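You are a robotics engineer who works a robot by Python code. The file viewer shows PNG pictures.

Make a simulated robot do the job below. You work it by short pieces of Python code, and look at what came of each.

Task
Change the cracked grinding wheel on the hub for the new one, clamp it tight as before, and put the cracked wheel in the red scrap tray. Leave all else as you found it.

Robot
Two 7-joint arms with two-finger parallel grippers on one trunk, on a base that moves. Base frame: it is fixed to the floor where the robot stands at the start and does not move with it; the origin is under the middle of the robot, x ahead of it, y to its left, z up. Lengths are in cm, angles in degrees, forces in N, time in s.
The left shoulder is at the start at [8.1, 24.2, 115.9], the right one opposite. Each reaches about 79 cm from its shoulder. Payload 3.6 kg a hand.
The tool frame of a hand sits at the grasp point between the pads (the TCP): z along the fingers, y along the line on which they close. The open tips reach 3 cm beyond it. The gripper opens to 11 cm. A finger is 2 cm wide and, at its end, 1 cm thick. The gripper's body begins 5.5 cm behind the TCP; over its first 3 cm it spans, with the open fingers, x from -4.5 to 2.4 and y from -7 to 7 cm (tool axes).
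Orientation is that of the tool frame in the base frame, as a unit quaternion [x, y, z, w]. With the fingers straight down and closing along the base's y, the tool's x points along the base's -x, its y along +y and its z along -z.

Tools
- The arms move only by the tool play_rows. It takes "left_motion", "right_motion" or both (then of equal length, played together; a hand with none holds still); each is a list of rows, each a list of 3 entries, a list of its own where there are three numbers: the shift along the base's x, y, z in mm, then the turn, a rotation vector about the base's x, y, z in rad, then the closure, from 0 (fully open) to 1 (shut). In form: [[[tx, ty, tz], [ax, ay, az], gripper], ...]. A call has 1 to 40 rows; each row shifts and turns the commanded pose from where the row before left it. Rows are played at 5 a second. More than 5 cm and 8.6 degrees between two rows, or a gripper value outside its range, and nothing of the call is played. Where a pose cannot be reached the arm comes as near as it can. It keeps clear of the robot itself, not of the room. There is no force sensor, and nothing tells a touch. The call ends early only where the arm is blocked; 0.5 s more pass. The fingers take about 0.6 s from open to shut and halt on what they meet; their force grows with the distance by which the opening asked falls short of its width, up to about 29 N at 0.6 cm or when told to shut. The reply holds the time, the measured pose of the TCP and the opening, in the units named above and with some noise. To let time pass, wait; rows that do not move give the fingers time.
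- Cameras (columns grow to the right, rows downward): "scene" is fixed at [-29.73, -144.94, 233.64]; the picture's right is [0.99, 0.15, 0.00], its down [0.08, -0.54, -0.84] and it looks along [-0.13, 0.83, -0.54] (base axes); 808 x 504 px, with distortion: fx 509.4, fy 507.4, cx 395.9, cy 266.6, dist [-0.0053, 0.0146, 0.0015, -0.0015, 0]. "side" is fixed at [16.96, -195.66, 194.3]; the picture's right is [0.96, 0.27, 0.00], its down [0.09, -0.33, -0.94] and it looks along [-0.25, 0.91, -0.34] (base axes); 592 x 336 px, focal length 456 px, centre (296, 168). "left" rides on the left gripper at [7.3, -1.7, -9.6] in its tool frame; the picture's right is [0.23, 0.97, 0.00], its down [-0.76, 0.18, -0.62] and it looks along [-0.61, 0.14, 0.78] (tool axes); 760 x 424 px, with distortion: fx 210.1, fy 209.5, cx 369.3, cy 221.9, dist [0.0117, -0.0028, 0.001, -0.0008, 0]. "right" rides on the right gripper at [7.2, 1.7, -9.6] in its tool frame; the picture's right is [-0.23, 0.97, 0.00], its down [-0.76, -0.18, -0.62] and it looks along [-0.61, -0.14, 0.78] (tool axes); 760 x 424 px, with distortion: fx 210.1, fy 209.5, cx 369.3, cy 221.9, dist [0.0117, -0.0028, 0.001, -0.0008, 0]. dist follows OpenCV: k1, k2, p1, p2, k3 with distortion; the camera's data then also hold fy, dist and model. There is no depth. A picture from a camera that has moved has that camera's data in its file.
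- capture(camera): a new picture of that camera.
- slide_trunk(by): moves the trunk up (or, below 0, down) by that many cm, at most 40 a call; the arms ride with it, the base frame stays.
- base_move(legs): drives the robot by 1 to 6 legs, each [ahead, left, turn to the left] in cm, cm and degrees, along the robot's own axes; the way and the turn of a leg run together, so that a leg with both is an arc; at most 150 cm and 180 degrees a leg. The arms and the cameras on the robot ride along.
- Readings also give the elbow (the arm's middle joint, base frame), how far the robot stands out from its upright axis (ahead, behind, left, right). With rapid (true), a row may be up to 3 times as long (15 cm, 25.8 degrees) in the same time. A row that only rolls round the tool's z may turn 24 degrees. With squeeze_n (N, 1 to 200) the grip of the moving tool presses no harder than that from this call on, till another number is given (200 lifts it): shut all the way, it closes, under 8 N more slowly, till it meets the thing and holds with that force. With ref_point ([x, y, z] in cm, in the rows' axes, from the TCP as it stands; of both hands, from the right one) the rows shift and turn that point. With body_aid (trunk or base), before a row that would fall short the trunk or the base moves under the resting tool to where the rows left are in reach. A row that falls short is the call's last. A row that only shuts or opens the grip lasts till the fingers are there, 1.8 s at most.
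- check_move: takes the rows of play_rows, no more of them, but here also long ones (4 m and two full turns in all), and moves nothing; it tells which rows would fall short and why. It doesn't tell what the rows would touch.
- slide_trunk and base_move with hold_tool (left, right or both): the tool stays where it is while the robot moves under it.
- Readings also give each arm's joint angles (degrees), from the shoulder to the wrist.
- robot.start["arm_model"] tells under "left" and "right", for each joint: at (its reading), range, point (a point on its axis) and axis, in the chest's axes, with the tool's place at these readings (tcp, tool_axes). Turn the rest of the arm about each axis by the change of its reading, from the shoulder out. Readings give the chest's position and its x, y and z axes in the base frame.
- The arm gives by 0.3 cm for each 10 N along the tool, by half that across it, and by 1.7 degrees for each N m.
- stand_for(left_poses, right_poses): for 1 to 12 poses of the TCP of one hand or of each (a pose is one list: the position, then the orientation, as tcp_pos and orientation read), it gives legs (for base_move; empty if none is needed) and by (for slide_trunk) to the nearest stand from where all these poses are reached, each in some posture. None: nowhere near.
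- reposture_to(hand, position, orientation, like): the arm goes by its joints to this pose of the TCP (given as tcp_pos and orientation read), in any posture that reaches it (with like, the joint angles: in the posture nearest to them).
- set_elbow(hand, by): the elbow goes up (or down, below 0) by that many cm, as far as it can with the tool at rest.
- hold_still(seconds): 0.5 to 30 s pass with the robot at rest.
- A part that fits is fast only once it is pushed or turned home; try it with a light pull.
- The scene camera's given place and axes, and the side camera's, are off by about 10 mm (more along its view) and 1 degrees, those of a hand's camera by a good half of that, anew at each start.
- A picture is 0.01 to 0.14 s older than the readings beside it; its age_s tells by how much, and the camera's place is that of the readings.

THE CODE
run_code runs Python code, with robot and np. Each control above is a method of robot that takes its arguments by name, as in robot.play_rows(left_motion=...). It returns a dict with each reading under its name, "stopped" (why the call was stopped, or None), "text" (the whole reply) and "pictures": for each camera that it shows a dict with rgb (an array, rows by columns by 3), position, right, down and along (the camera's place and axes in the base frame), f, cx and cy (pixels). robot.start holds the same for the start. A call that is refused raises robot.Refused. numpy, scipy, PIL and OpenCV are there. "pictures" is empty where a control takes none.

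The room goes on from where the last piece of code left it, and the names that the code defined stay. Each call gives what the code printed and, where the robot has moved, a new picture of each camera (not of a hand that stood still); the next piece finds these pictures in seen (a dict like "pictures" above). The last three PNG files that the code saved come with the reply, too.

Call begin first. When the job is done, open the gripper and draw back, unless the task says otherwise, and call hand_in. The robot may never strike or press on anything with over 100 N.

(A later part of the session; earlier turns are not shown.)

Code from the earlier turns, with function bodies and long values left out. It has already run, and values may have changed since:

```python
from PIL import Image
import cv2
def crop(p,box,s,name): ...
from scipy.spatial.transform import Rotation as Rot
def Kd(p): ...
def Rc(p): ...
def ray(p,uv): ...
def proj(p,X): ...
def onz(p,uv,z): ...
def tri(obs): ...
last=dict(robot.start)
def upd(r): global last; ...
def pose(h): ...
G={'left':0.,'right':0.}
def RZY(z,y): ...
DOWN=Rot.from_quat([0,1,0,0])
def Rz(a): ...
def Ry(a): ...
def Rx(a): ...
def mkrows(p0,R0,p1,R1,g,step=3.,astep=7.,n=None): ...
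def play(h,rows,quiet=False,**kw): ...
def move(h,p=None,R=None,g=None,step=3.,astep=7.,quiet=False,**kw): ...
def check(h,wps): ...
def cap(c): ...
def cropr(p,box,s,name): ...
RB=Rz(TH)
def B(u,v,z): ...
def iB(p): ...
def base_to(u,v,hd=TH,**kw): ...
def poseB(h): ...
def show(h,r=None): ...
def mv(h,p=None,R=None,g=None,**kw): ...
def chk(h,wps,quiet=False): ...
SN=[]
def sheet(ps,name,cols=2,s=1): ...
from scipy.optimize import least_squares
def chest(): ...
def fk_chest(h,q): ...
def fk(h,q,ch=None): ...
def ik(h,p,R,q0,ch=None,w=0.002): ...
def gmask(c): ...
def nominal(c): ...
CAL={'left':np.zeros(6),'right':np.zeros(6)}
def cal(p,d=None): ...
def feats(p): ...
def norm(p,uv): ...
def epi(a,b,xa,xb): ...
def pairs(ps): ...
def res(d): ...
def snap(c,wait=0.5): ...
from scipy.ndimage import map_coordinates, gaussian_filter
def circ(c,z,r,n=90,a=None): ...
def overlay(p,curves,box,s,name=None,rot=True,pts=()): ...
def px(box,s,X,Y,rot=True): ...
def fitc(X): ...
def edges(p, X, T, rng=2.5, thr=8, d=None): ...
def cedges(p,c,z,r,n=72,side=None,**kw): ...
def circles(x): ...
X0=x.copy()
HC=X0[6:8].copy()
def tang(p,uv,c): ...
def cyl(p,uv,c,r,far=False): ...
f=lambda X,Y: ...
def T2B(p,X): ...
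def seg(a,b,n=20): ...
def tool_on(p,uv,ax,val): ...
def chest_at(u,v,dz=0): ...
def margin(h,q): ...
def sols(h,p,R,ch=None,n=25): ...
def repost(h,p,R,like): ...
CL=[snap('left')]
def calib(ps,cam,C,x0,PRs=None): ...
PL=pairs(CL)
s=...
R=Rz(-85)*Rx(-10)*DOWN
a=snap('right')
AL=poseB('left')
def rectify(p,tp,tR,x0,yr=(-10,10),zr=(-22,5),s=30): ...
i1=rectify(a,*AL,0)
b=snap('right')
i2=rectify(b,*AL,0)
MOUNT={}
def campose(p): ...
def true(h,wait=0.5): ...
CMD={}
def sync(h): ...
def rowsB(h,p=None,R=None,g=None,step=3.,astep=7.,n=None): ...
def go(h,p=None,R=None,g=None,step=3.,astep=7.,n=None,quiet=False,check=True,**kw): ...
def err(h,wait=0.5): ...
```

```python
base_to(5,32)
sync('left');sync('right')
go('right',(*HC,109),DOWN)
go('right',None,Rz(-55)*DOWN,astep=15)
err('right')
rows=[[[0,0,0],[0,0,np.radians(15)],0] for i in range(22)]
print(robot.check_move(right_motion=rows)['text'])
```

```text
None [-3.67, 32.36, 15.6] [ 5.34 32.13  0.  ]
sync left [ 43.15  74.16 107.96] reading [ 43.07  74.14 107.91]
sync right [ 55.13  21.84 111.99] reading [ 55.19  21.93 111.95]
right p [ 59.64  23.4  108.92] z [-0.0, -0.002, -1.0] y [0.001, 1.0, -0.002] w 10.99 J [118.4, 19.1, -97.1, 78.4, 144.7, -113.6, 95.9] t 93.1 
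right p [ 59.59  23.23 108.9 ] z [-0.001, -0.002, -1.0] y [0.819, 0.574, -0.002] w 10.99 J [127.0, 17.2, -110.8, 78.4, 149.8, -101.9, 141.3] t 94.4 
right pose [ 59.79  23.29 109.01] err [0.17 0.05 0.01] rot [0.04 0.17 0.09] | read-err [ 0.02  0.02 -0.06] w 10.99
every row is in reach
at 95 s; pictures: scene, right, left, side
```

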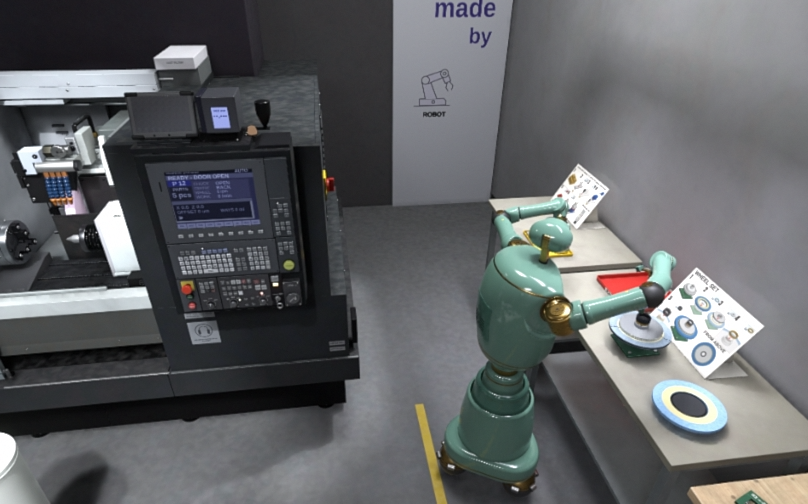

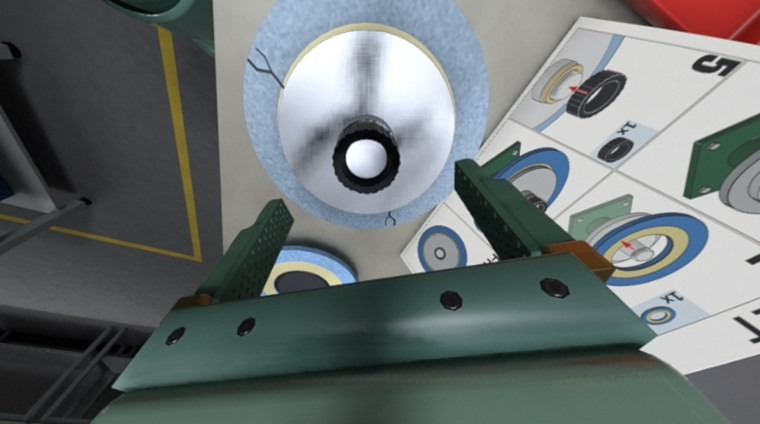

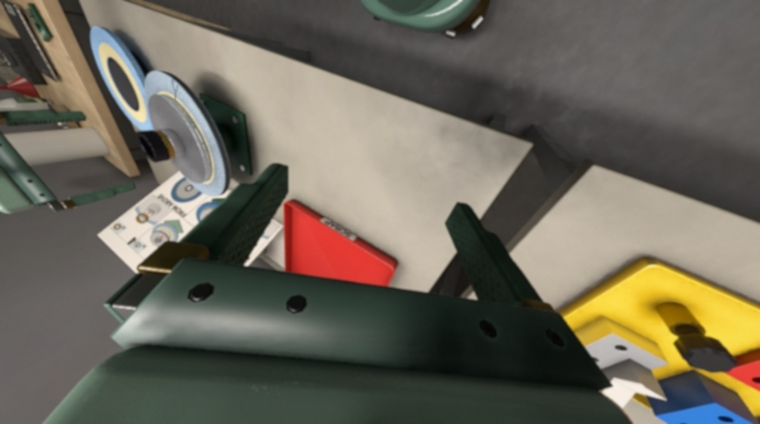

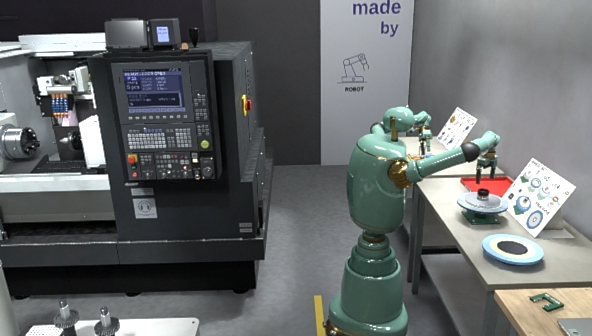

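```python
def roll(h,da,dz=0,g=None,astep=15,quiet=False,**kw):
    n=max(1,int(np.ceil(abs(da)/astep)));g=G[h] if g is None else g
    rows=[[[0,0,dz*10/n],[0,0,np.radians(da)/n],g] for i in range(n)]
    p,R=CMD[h];CMD[h]=(p+[0,0,dz],Rz(da)*R);r=play(h,rows,quiet,**kw)
    if r['stopped']: raise RuntimeError(r['stopped'])
    return r
go('right',(*HC,106.5))
RS=[]
for i in range(6):
    if i: roll('right',58,quiet=True)
    err('right');RS.append(SN[-1])
print(last['right_joint angles'])
sheet(RS,'a.png')
```

```text
right p [ 59.61  23.42 106.5 ] z [0.0, 0.0, -1.0] y [0.818, 0.575, 0.0] w 10.99 J [124.6, 17.5, -111.3, 79.9, 146.3, -98.8, 141.2] t 95.7 
right pose [ 59.68  23.42 106.51] err [0.06 0.18 0.01] rot [0.07 0.17 0.01] | read-err [ 0.    0.17 -0.01] w 10.99
right pose [ 59.6   23.36 106.5 ] err [-0.02  0.12  0.  ] rot [-0.   -0.08  0.05] | read-err [ 0.06  0.18 -0.04] w 10.99
right pose [ 59.56  23.26 106.5 ] err [-0.06  0.03 -0.  ] rot [0.15 0.17 0.15] | read-err [0.04 0.16 0.  ] w 10.99
right pose [ 59.57  23.44 106.46] err [-0.05  0.2  -0.04] rot [0.21 0.14 0.04] | read-err [ 0.03  0.2  -0.07] w 10.99
right pose [ 59.74  23.37 106.5 ] err [ 0.12  0.13 -0.  ] rot [-0.15  0.19 -0.1 ] | read-err [ 0.03  0.21 -0.06] w 10.99
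right pose [ 59.76  23.42 106.43] err [ 0.14  0.18 -0.07] rot [-0.08  0.14  0.16] | read-err [-0.    0.15  0.  ] w 10.99
[97.6, 17.6, -69.5, 79.8, 138.8, -140.6, -119.9]
at 105 s; pictures: scene, right, side, a.png
```

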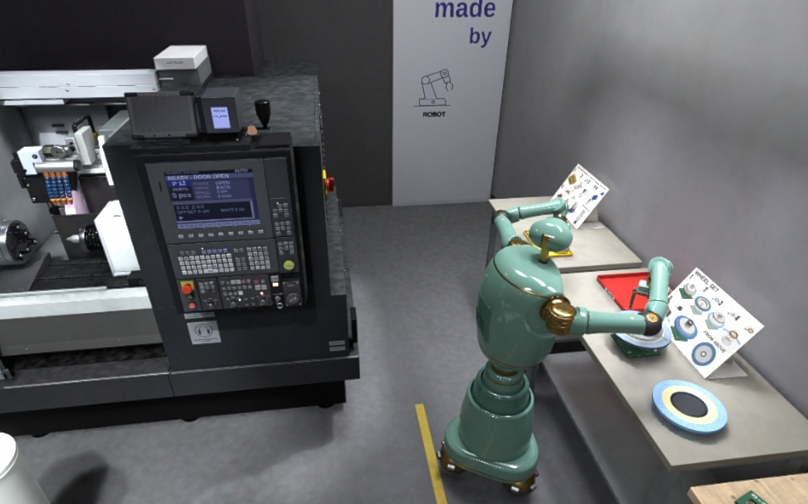

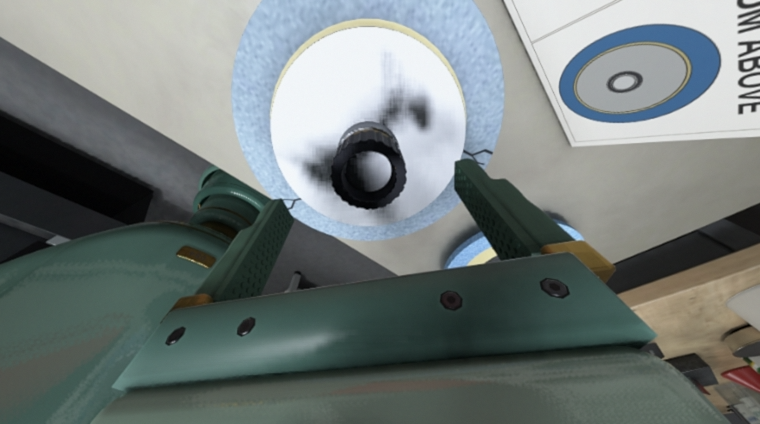

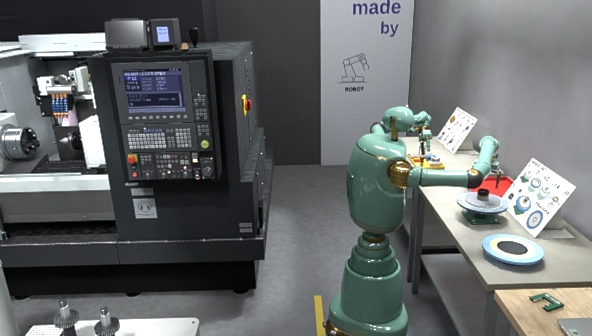

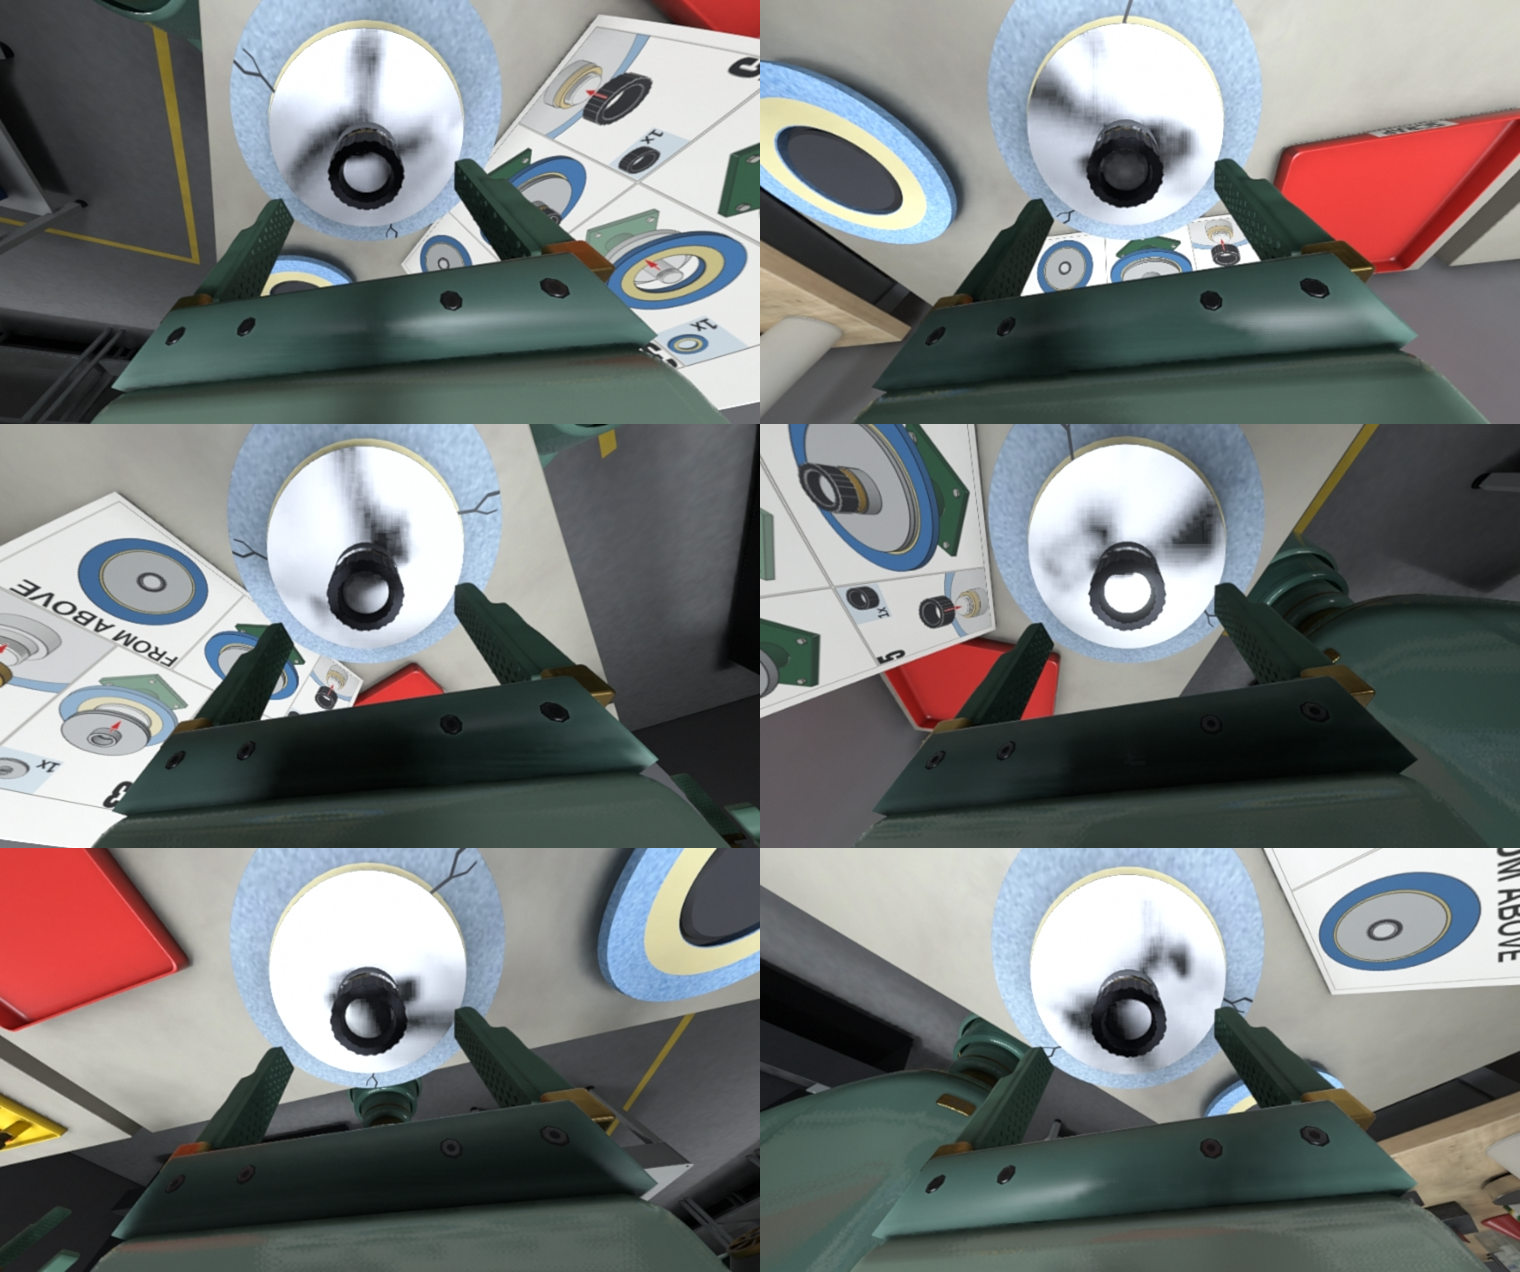

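```python
def from_reading(p):
    t,M=MOUNT[p['cam']];q=dict(p);q['position']=p['tp']+p['tR'].apply(t);q['right'],q['down'],q['along']=(p['tR'].as_matrix()@M).T;return q
def fit_circle(ps,c,z,r,free='cz',rngs=(3,2,1.5),thr=10,side=None,verbose=True):
    x=np.r_[c,z,r].astype(float);idx=[i for i,k in enumerate('cczr') if k in free]
    for rng in rngs:
        E=[(p,)+cedges(p,x[:2],x[2],x[3],rng=rng,thr=thr,side=side) for p in ps];E=[e for e in E if len(e[1])>2]
        def f(y):
            xx=x.copy();xx[idx]=y
            return np.concatenate([np.sum((proj(cal(p),circ(xx[:2],xx[2],xx[3],a=a))-e)*n,1) for p,a,e,n in E])
        s=least_squares(f,x[idx],loss='cauchy',f_scale=0.4);x[idx]=s.x
    if verbose: print('c',x[:2],'z %.2f r %.2f'%(x[2],x[3]),'n',len(s.fun),'med %.2f'%np.median(abs(s.fun)))
    return x
for nm,fn in(('cam',lambda p:p),('read',from_reading)):
    print(nm)
    for p in RS: fit_circle([fn(p)],HC,94.65,12.5,'cz')
    fit_circle([fn(p) for p in RS],HC,94.65,12.5,'cz')
    fit_circle([fn(p) for p in RS],HC,96,8.8,'cz')
    fit_circle([fn(p) for p in RS],HC,101,2.85,'cr',side=-1)
```

```text
cam
c [59.74 23.21] z 94.74 r 12.50 n 48 med 0.13
c [59.62 23.27] z 94.76 r 12.50 n 48 med 0.27
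c [59.54 23.19] z 94.72 r 12.50 n 45 med 0.20
c [59.51 23.35] z 94.74 r 12.50 n 41 med 0.14
c [59.67 23.18] z 94.79 r 12.50 n 46 med 0.14
c [59.71 23.18] z 94.70 r 12.50 n 48 med 0.24
c [59.62 23.25] z 94.75 r 12.50 n 249 med 0.46
c [59.65 23.23] z 96.12 r 8.80 n 339 med 0.56
c [59.67 23.21] z 101.00 r 2.92 n 191 med 0.57
read
c [59.74 23.17] z 94.72 r 12.50 n 48 med 0.23
c [59.71 23.37] z 94.72 r 12.50 n 48 med 0.26
c [59.67 23.35] z 94.73 r 12.50 n 43 med 0.14
c [59.6  23.35] z 94.72 r 12.50 n 42 med 0.13
c [59.56 23.28] z 94.73 r 12.50 n 47 med 0.17
c [59.57 23.16] z 94.76 r 12.50 n 47 med 0.23
c [59.63 23.3 ] z 94.76 r 12.50 n 244 med 0.36
c [59.6  23.31] z 96.16 r 8.80 n 319 med 0.36
c [59.64 23.28] z 101.00 r 2.95 n 208 med 0.46
at 105 s; pictures: none, as the robot has not moved
```

```python
HC=np.array([59.63,23.27])
def true(h,wait=0.5):
    p=snap(h,wait);a,Ra=campose(p);return (a+p['tp'])/2,Rot.from_quat([Ra.as_quat(),p['tR'].as_quat()]).mean()
def yawof(R):
    y=R.as_matrix()[:,1];return np.degrees(np.arctan2(-y[0],y[1]))
CMD['right']=(CMD['right'][0]+[0.03,0.16,-0.02],CMD['right'][1])
roll('right',-295,astep=20)
go('right',(*HC,102.25),g=0.25,step=1.5);err('right');N0=SN[-1]
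go('right',g=1,n=1);err('right');N1=SN[-1]
for i in range(3):
    roll('right',10,astep=3,quiet=True);err('right')
N2=SN[-1]
bx=(290,130,450,280)
Image.fromarray(np.hstack([overlay(p,[],bx,3.2,rot=False) for p in(N0,N1,N2)])).save('a.png')
```

```text
right p [ 59.55  23.41 106.5 ] z [-0.001, -0.004, -1.0] y [0.868, 0.497, -0.003] w 10.99 J [130.7, 15.0, -120.2, 80.3, 151.1, -91.9, 140.5] t 108.3 
right p [ 59.56  23.26 102.25] z [-0.001, -0.004, -1.0] y [0.869, 0.495, -0.003] w 8.31 J [126.7, 15.5, -121.2, 82.4, 145.3, -86.6, 140.3] t 109.4 
right pose [ 59.62  23.29 102.22] err [-0.01  0.02 -0.03] rot [-0.15  0.06 -0.26] | read-err [-0.02  0.01 -0.05] w 8.31
right p [ 59.56  23.29 102.23] z [-0.004, -0.005, -1.0] y [0.868, 0.497, -0.006] w 5.76 J [126.6, 15.4, -121.2, 82.3, 145.3, -86.6, 140.2] t 110.9 
right pose [ 59.57  23.3  102.24] err [-0.06  0.03 -0.01] rot [-0.18  0.18 -0.26] | read-err [-0.07  0.02 -0.02] w 5.78
right pose [ 59.58  23.27 102.21] err [-0.05  0.   -0.04] rot [-0.11  0.02 -0.16] | read-err [-0.08  0.01 -0.03] w 5.74
right pose [ 59.58  23.2  102.23] err [-0.05 -0.07 -0.02] rot [0.09 0.19 0.02] | read-err [-0.08 -0.01 -0.03] w 5.74
right pose [ 59.58  23.23 102.22] err [-0.05 -0.04 -0.03] rot [0.04 0.12 0.06] | read-err [-0.09 -0.02 -0.03] w 5.74
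at 116 s; pictures: scene, right, side, a.png
```

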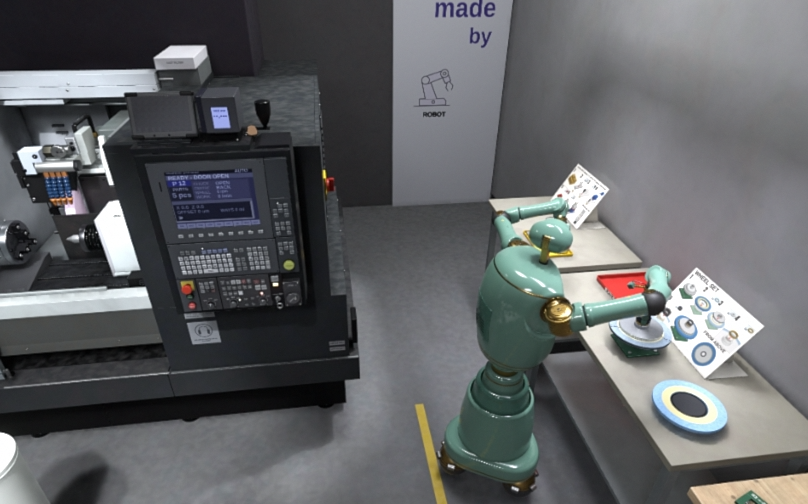

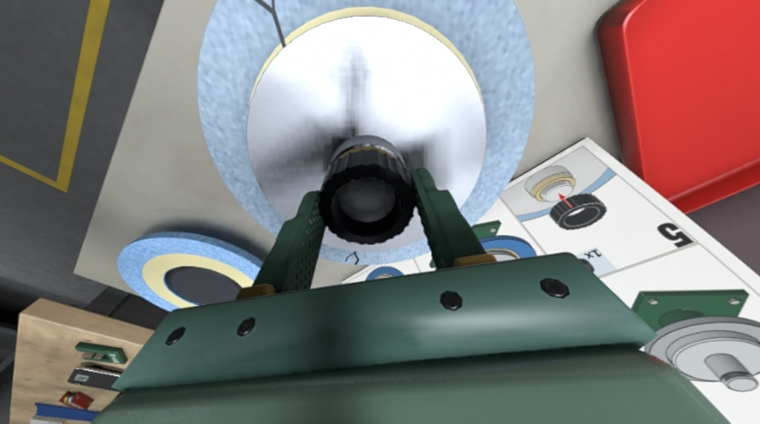

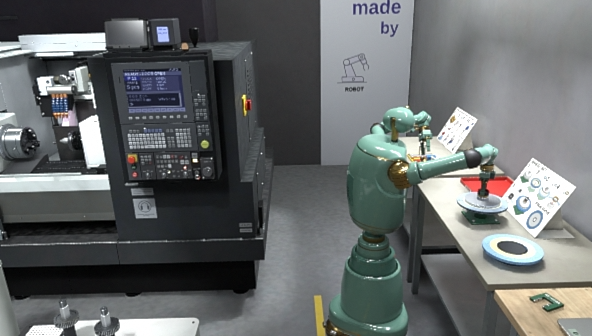

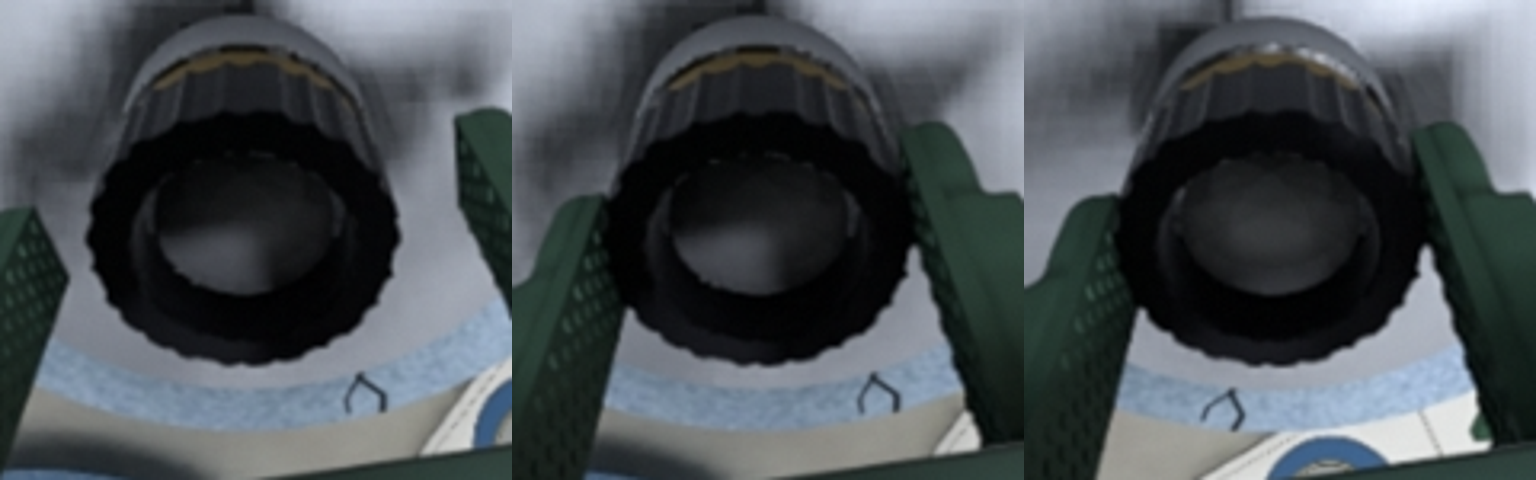

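```python
def knurl(p,z=101.03,a0=120,a1=240,c=None):
    # darkness at the outer edge on the far side, by angle in the tool's yaw frame
    tp,R=campose(p);yw=yawof(R);a=np.radians(np.arange(a0,a1,0.5));c=HC if c is None else c
    g=cv2.cvtColor(p['rgb'],cv2.COLOR_RGB2GRAY).astype(float);out=[]
    rs=np.arange(2.6,3.3,0.02)
    I=np.array([map_coordinates(g,proj(cal(p),circ(c,z,r,a=a+np.radians(yw)+np.pi))[:,::-1].T,order=1) for r in rs])
    I=(I-I[:5].mean(0))/(I[-5:].mean(0)-I[:5].mean(0)+1e-6);e=3.3-I.sum(0)*0.02
    e=e-np.polyval(np.polyfit(a,e,3),a)
    return a,e,yw
for p in SN[-5:]:
    a,e,yw=knurl(p,a0=130,a1=230)
    sp={n:np.sum(e*np.exp(-1j*n*a))/len(a)*2 for n in range(16,33)}
    nb=max(sp,key=lambda n:abs(sp[n]));print(round(yw,1),nb,round(abs(sp[nb]),3),'phase deg (24)',round(np.degrees(np.angle(sp[24]))/24,1),'(20)',round(np.degrees(np.angle(sp[20]))/20,1))
roll('right',120,astep=8);err('right');N3=SN[-1]
Image.fromarray(np.hstack([overlay(p,[],bx,4,rot=False) for p in(N2,N3)])).save('a.png')
```

```text
-60.2 25 0.036 phase deg (24) 6.3 (20) -0.3
-60.2 25 0.037 phase deg (24) 6.1 (20) -0.4
-50.1 25 0.036 phase deg (24) 6.0 (20) -0.1
-39.9 26 0.027 phase deg (24) -7.3 (20) 1.8
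-30.0 26 0.034 phase deg (24) 6.5 (20) 0.2
right p [ 59.55  23.12 102.33] z [0.001, -0.002, -1.0] y [-1.0, -0.002, -0.001] w 5.74 J [104.9, 21.1, -87.6, 82.6, 133.0, -116.4, 10.4] t 119.5 
right pose [ 59.64  23.12 102.31] err [ 0.01 -0.15  0.06] rot [-0.11 -0.09  0.12] | read-err [-0.08 -0.15  0.08] w 5.74
at 120 s; pictures: scene, right, side, a.png
```

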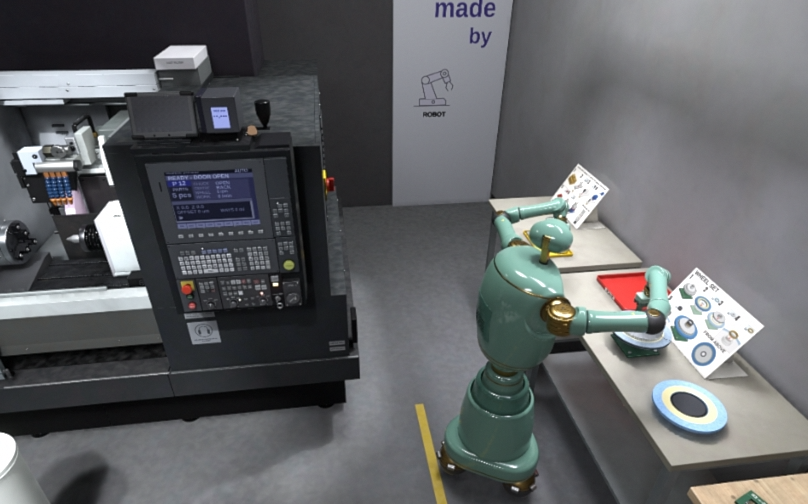

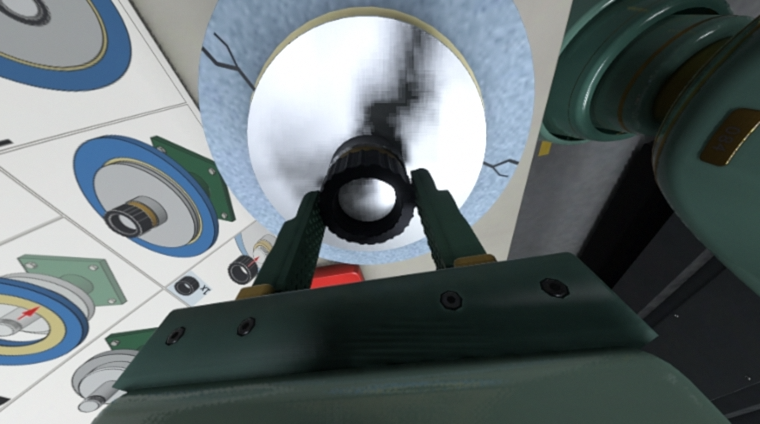

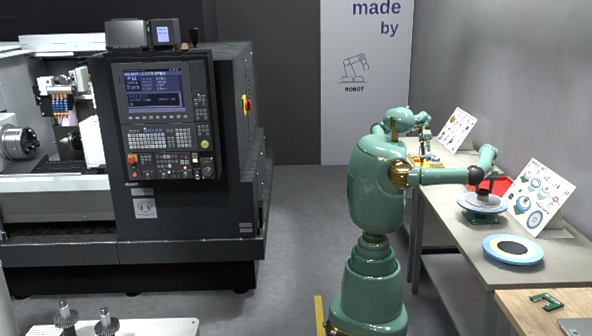

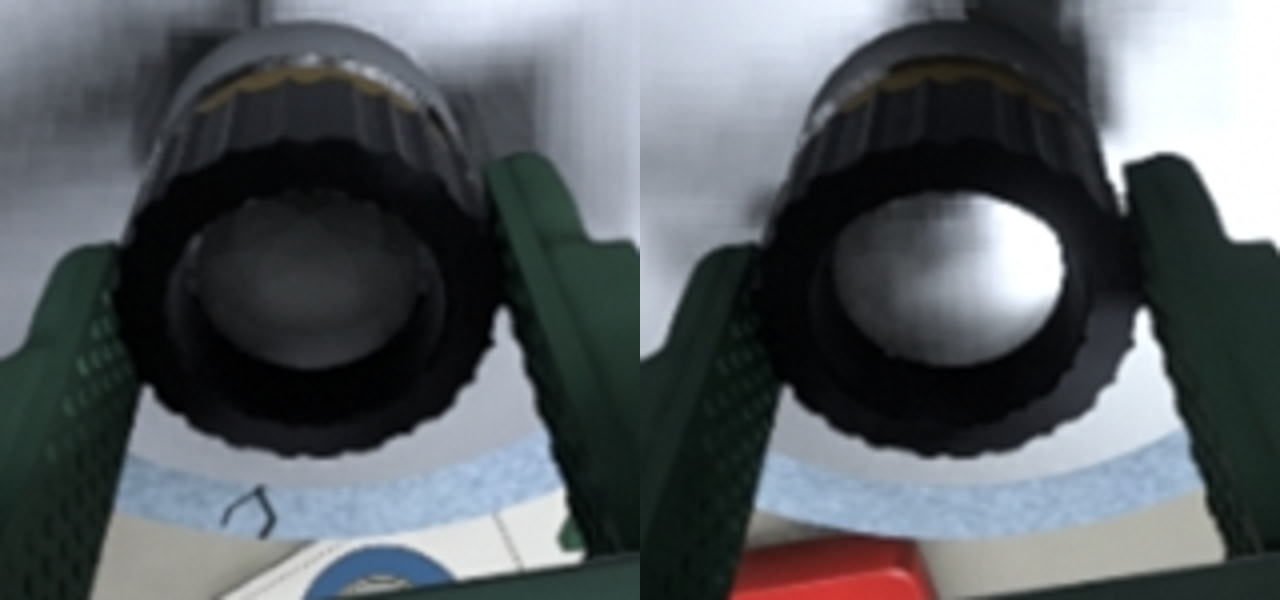

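```python
roll('right',150,dz=0.25,astep=8);err('right');turned=300
def nutz(p,z0):
    return fit_circle([p],HC,z0,2.93,'z',side=-1,rngs=(4,2,1.5))[2]
for p in (N1,N2,N3): nutz(p,101.05)
nutz(SN[-1],101.25)
go('right',g=0.3,n=1,quiet=True);err('right');nutz(SN[-1],101.25)
roll('right',-300,astep=20,quiet=True);err('right');nutz(SN[-1],101.25)
go('right',g=1,n=1,quiet=True);err('right')
roll('right',300,dz=0.25,astep=8);err('right');turned+=300;nutz(SN[-1],101.5)
Image.fromarray(np.hstack([overlay(p,[],bx,4,rot=False) for p in(N3,SN[-1])])).save('a.png')
```

```text
right p [ 59.66  23.25 102.38] z [-0.001, 0.002, -1.0] y [0.865, -0.502, -0.002] w 5.74 J [89.0, 17.3, -64.2, 82.2, 132.5, -143.1, -123.5] t 124.1 
right pose [ 59.63  23.24 102.37] err [-0.   -0.03 -0.13] rot [0.08 0.1  0.12] | read-err [ 0.02 -0.01 -0.12] w 5.74
c [59.63 23.27] z 101.12 r 2.93 n 37 med 0.49
c [59.63 23.27] z 101.17 r 2.93 n 36 med 0.53
c [59.63 23.27] z 101.10 r 2.93 n 33 med 0.47
c [59.63 23.27] z 101.40 r 2.93 n 33 med 0.29
right pose [ 59.61  23.22 102.43] err [-0.02 -0.05 -0.07] rot [0.07 0.09 0.1 ] | read-err [-0.09 -0.05 -0.06] w 7.65
c [59.63 23.27] z 101.38 r 2.93 n 25 med 0.71
right pose [ 59.58  23.25 102.43] err [-0.05 -0.02 -0.07] rot [-0.1   0.19  0.05] | read-err [-0.1  -0.01 -0.09] w 7.65
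c [59.63 23.27] z 101.34 r 2.93 n 33 med 0.46
right pose [ 59.57  23.28 102.4 ] err [-0.06  0.01 -0.1 ] rot [0.03 0.23 0.05] | read-err [-0.11  0.03 -0.12] w 5.74
right p [ 59.56  23.34 102.54] z [-0.001, 0.004, -1.0] y [0.864, -0.504, -0.003] w 5.75 J [90.4, 17.8, -65.7, 82.4, 132.7, -141.3, -124.4] t 139.0 
right pose [ 59.67  23.26 102.59] err [ 0.04 -0.01 -0.16] rot [ 0.18  0.07 -0.23] | read-err [-0.07  0.07 -0.21] w 5.75
c [59.63 23.27] z 101.53 r 2.93 n 13 med 0.39
at 139 s; pictures: scene, right, side, a.png
```

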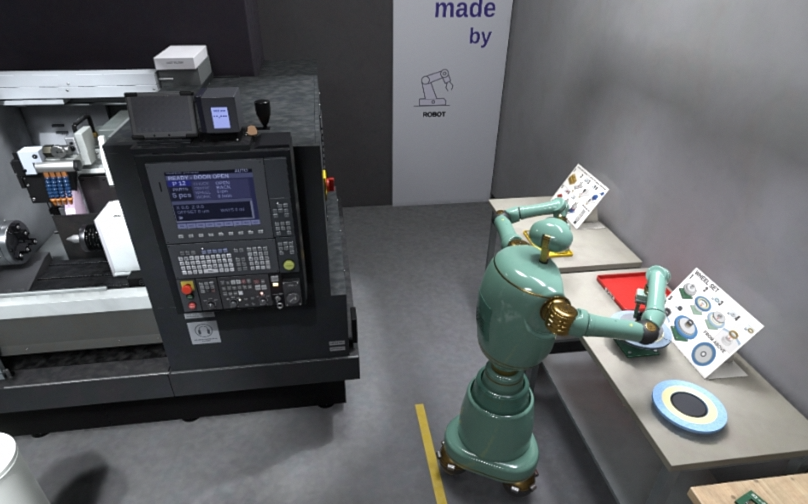

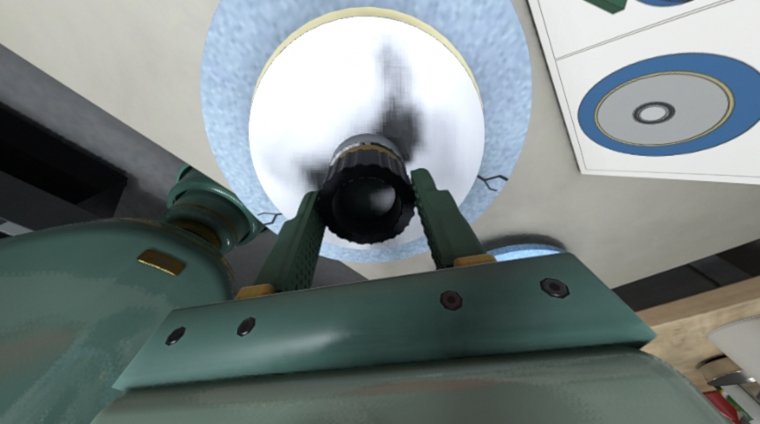

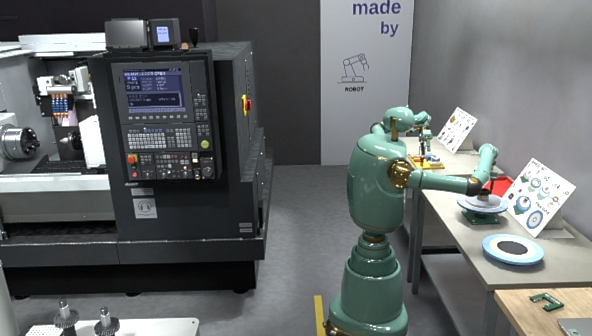

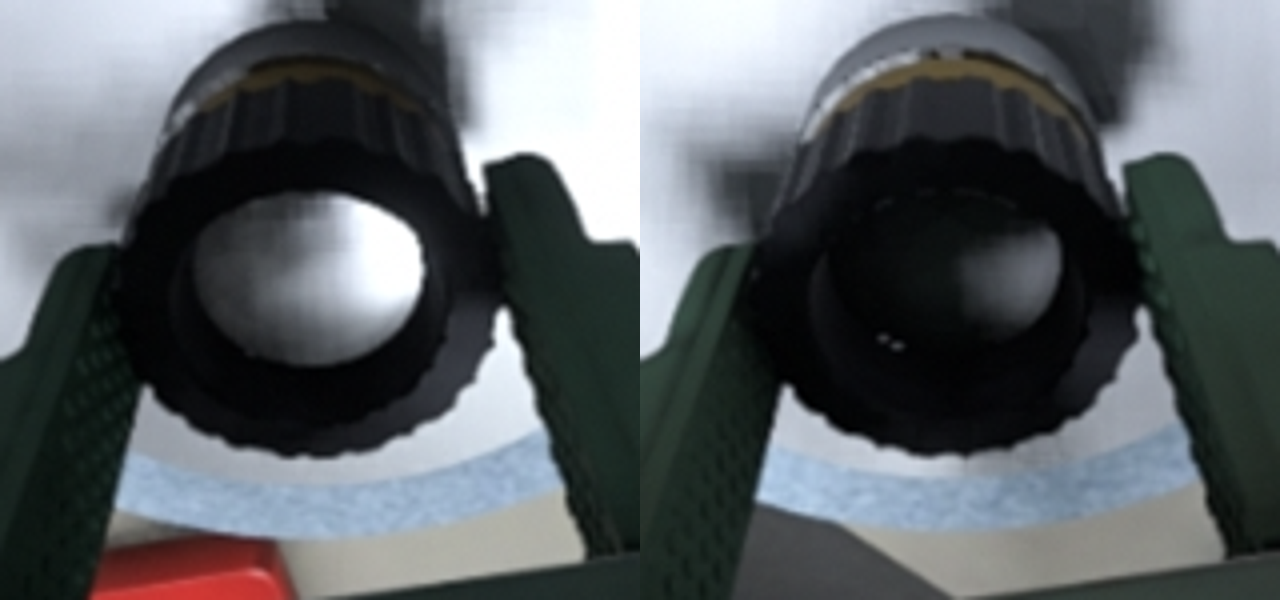

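```python
def pulltest(h,d=0.35):
    z0=true(h)[0][2];p=CMD[h][0].copy()
    go(h,p+[0,0,d],quiet=True,check=False);z1=true(h)[0][2]
    go(h,p,quiet=True,check=False);print('  pull: z %.2f -> %.2f (cmd %.2f)'%(z0,z1,p[2]));return z1-z0
d=pulltest('right')
CMD_z=lambda:CMD['right'][0][2]
for k in range(4):
    if d>0.25: break
    go('right',g=0.3,n=1,quiet=True)
    roll('right',-300,dz=102.25+turned/360*0.2-CMD_z(),astep=20,quiet=True)
    go('right',g=1,n=1,quiet=True)
    roll('right',300,dz=0.2,astep=10,quiet=True);turned+=300;print('turned',turned);err('right')
    d=pulltest('right')
Image.fromarray(np.hstack([overlay(p,[],bx,4,rot=False) for p in(N3,SN[-1])])).save('a.png')
```

```text
pull: z 102.59 -> 102.59 (cmd 102.75)
turned 900
right pose [ 59.72  23.32 102.88] err [0.09 0.05 0.1 ] rot [-0.26  0.06 -0.13] | read-err [0.12 0.03 0.16] w 5.76
  pull: z 102.88 -> 102.88 (cmd 102.78)
turned 1200
right pose [ 59.74  23.24 103.18] err [ 0.11 -0.03  0.23] rot [ 0.03  0.11 -0.1 ] | read-err [ 0.07 -0.04  0.23] w 5.73
  pull: z 103.18 -> 103.18 (cmd 102.95)
turned 1500
right pose [ 59.68  23.27 103.43] err [ 0.05 -0.    0.31] rot [-0.14  0.21 -0.37] | read-err [ 0.05 -0.04  0.3 ] w 5.75
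  pull: z 103.43 -> 103.76 (cmd 103.12)
at 183 s; pictures: scene, right, side, a.png
```

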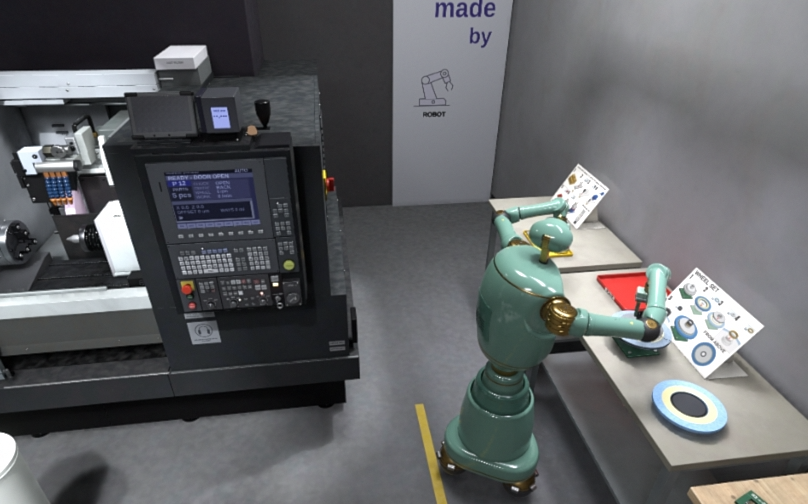

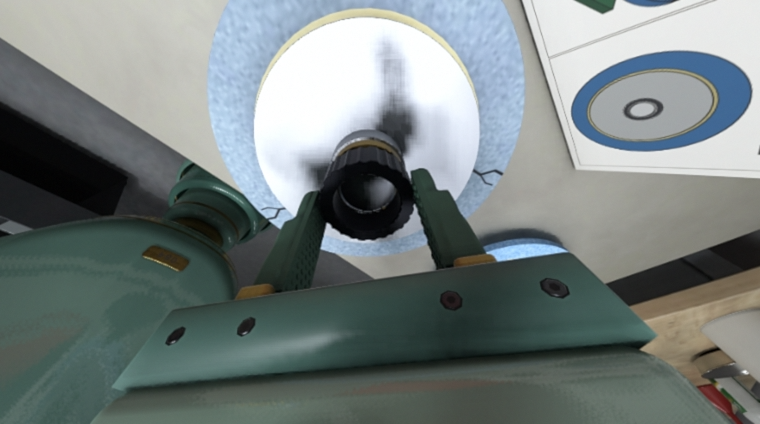

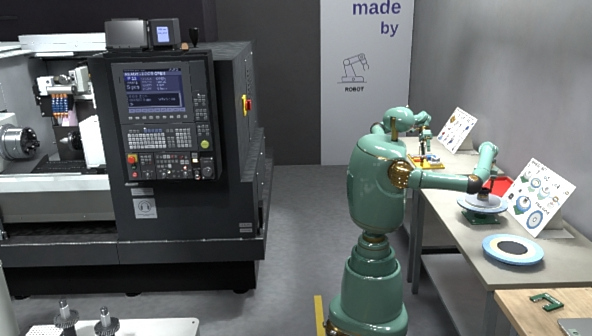

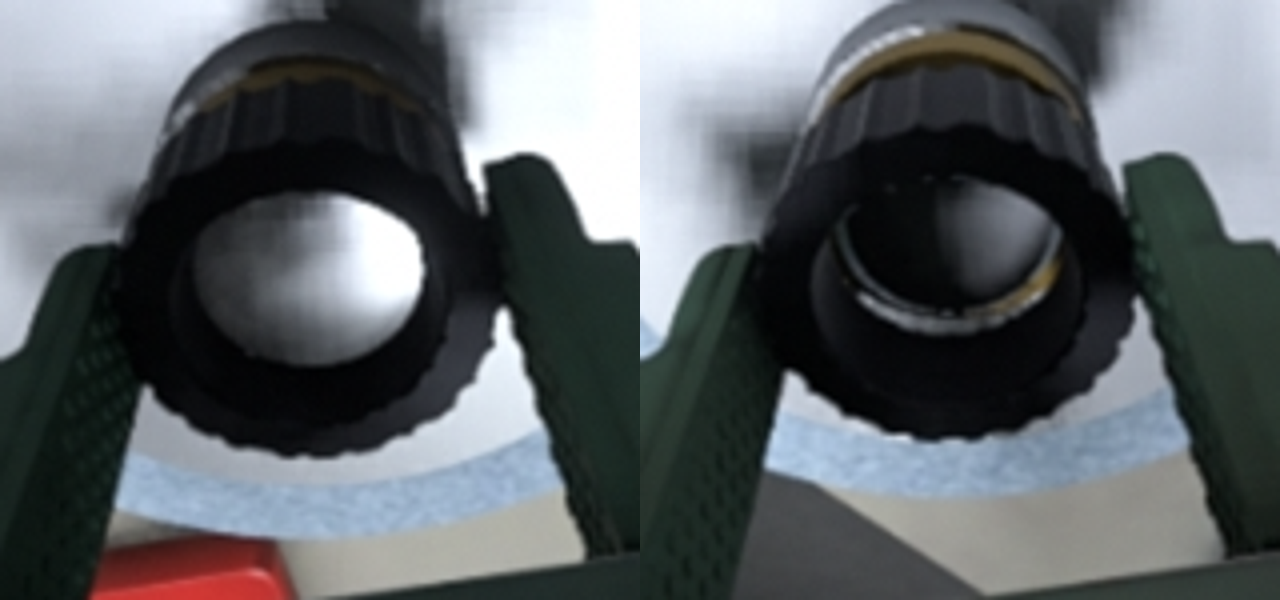

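```python
def sync(h):
    CMD[h]=true(h,1.0);print('sync',h,CMD[h][0])
sync('right')
go('right',(*HC,108),Rz(yawof(CMD['right'][1]))*DOWN,step=1.5);err('right')
roll('right',-yawof(CMD['right'][1])%360-360,astep=15);err('right');NH=SN[-1]
tp,_=campose(NH)
x=fit_circle([NH],tp[:2],tp[2]-1.55,2.93,'z',side=-1);print('nut top below tcp',tp[2]-x[2])
overlay(NH,[circ(tp,x[2],2.93,48),circ(tp,x[2]-2.05,2.93,48),circ(HC,99.9,1.75,36),circ(HC,98.95,2.67,36)],(290,100,450,260),6,'a.png',rot=False)
go('left',(32,70,116),Rx(-35)*DOWN)
```

```text
sync right [ 59.58  23.3  103.46]
right p [ 59.82  23.06 108.14] z [-0.002, -0.001, -1.0] y [0.862, -0.507, -0.001] w 5.75 J [101.1, 17.9, -71.1, 78.9, 142.1, -140.8, -124.5] t 185.3 
right pose [ 59.75  23.12 108.14] err [ 0.12 -0.15  0.14] rot [-0.1   0.13 -0.03] | read-err [ 0.18 -0.19  0.09] w 5.75
right p [ 59.6   23.19 108.14] z [-0.005, 0.005, -1.0] y [-0.001, 1.0, 0.005] w 5.75 J [128.2, 16.4, -115.6, 78.9, 150.3, -96.7, 82.8] t 189.5 
right pose [ 59.63  23.19 108.17] err [-0.   -0.08  0.17] rot [0.19 0.3  0.19] | read-err [-0.01 -0.1   0.17] w 5.75
c [59.63 23.21] z 106.71 r 2.93 n 28 med 0.55
nut top below tcp 1.4548272078465345
Traceback (most recent call last):
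  File "code34", line 10, in <module>
    go('left',(32,70,116),Rx(-35)*DOWN)
    ~~^^^^^^^^^^^^^^^^^^^^^^^^^^^^^^^^^
  File "code26", line 22, in go
    CMD[h],G[h]=old;raise RuntimeError(t)
                    ^^^^^^^^^^^^^^^^^^^^^
RuntimeError: left hand would fall short: row 1, 2, 3, 4, 5 (row 1: joint 5 at its end (1 is at the shoulder); short by 1.9 cm and 1.0 degrees; another posture of the arm reaches the last pose; with body_aid the robot looks for a place from which the rows are in reach)
at 190 s; pictures: scene, right, side, a.png
```

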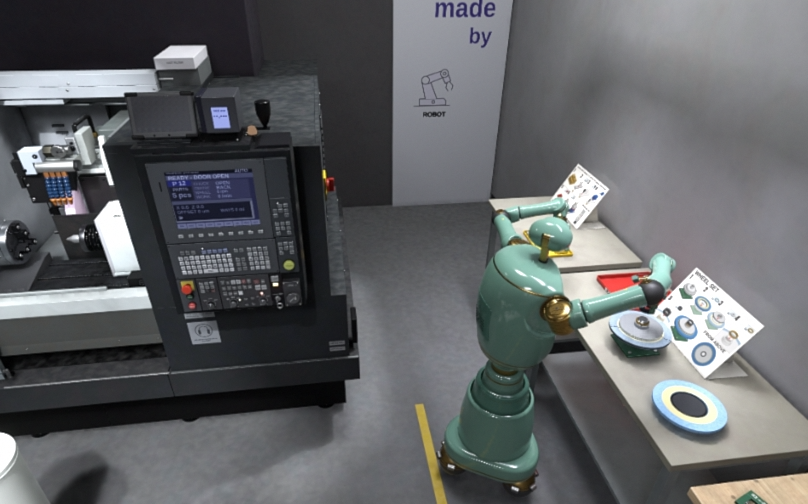

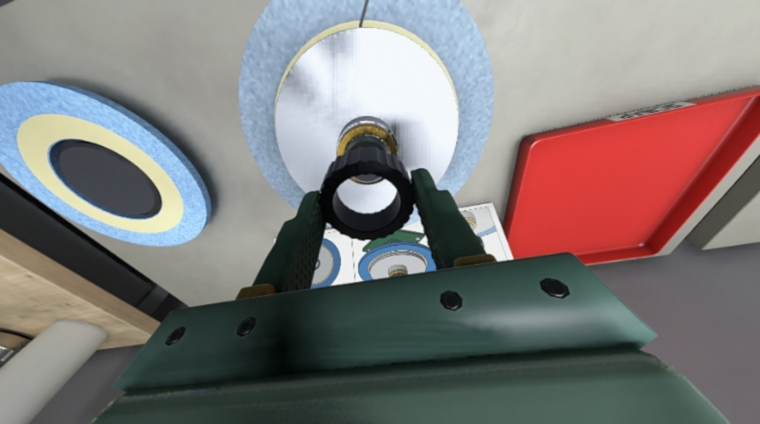

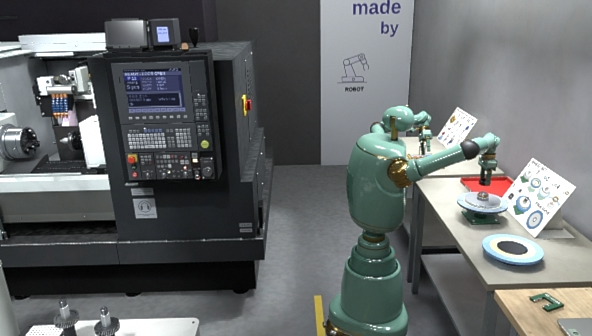

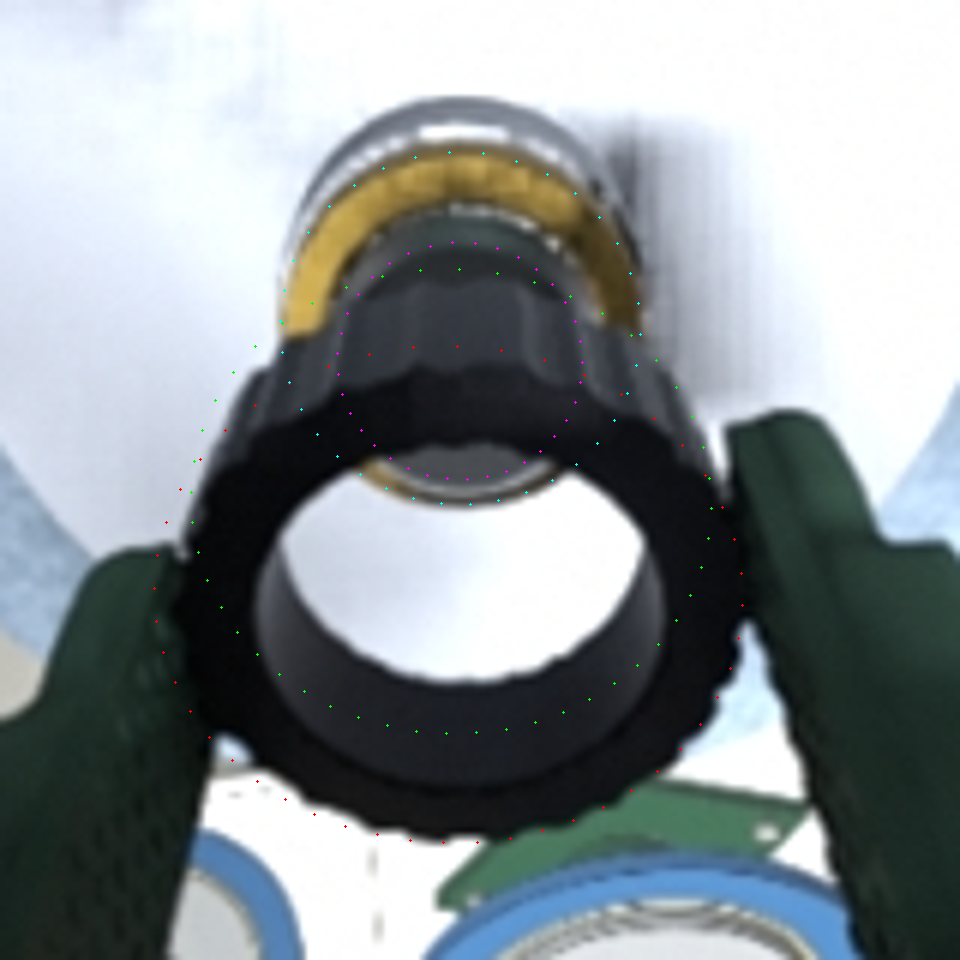

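```python
go('left',(42,68,112),Rx(-55)*DOWN)
go('right',(54,22,108),DOWN)
base_to(5,54)
sync('left');sync('right')
NUT=np.array([62.,45.])
go('right',(*NUT,104),DOWN)
go('right',(*NUT,90.5),DOWN);err('right')
```

```text
Traceback (most recent call last):
  File "code35", line 2, in <module>
    go('left',(42,68,112),Rx(-55)*DOWN)
    ~~^^^^^^^^^^^^^^^^^^^^^^^^^^^^^^^^^
  File "code26", line 22, in go
    CMD[h],G[h]=old;raise RuntimeError(t)
                    ^^^^^^^^^^^^^^^^^^^^^
RuntimeError: left hand would fall short: row 1, 2, 3, 4 (row 1: joint 5 at its end (1 is at the shoulder); short by 1.2 cm and 4.0 degrees; another posture of the arm reaches the last pose; with body_aid the robot looks for a place from which the rows are in reach)
at 190 s; pictures: scene, side
```

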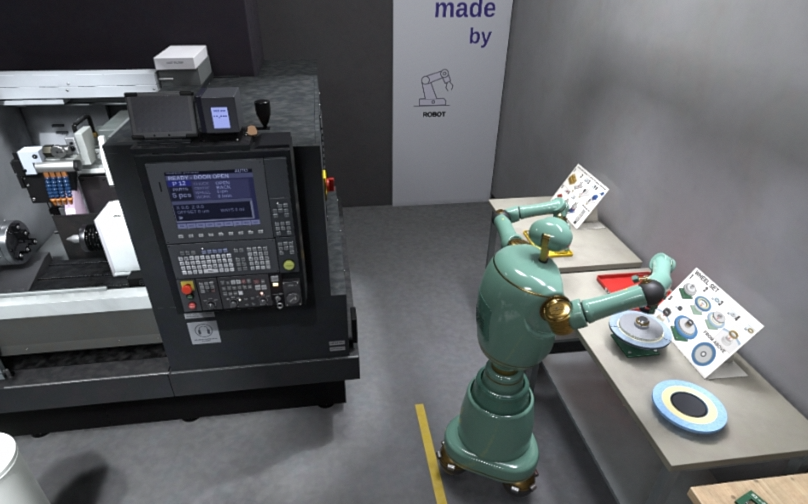

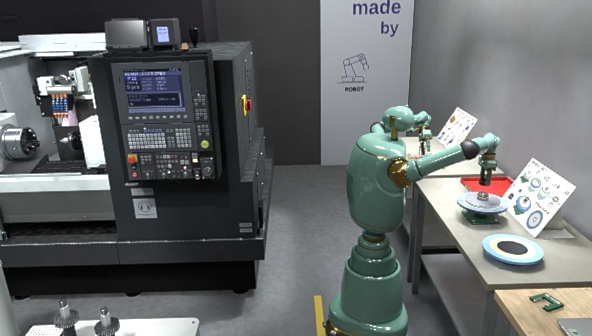

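```python
for p,R in [((48,70,112),Ry(-30)*Rx(-30)*DOWN),((50,68,111),Ry(-30)*Rx(-20)*DOWN)]:
    try:
        go('left',p,R);break
    except RuntimeError as e: print(e)
go('right',(54,22,108),DOWN)
base_to(5,54)
sync('left');sync('right')
NUT=np.array([62.,45.])
go('right',(*NUT,104),DOWN)
go('right',(*NUT,90.5),DOWN);err('right')
```

```text
left p [ 47.99  69.95 112.09] z [0.429, -0.5, -0.752] y [0.25, 0.866, -0.433] w 11.02 J [96.3, 94.9, -65.9, 116.4, 141.7, -84.0, 39.1] t 191.4 
right p [ 54.03  21.79 108.15] z [-0.003, 0.005, -1.0] y [-0.005, 1.0, 0.005] w 5.75 J [134.5, 23.5, -115.6, 96.1, 149.1, -93.3, 89.5] t 192.2 
None [-10.12, 53.22, 15.8] [ 4.85 53.96  0.  ]
sync left [ 47.65  91.94 112.09]
sync right [ 53.81  43.76 108.1 ]
right p [ 61.94  44.96 104.  ] z [0.0, 0.0, -1.0] y [0.003, 1.0, 0.0] w 5.75 J [123.1, 14.6, -115.2, 73.2, 146.2, -95.4, 79.8] t 197.8 
right p [61.88 45.08 90.47] z [0.0, 0.002, -1.0] y [0.003, 1.0, 0.002] w 5.75 J [109.8, 13.9, -118.8, 74.0, 130.5, -80.2, 77.1] t 199.4 
right pose [61.94 45.06 90.51] err [-0.06  0.06  0.01] rot [ 0.01  0.02 -0.1 ] | read-err [-0.11  0.07 -0.02] w 5.75
at 200 s; pictures: scene, right, left, side
```

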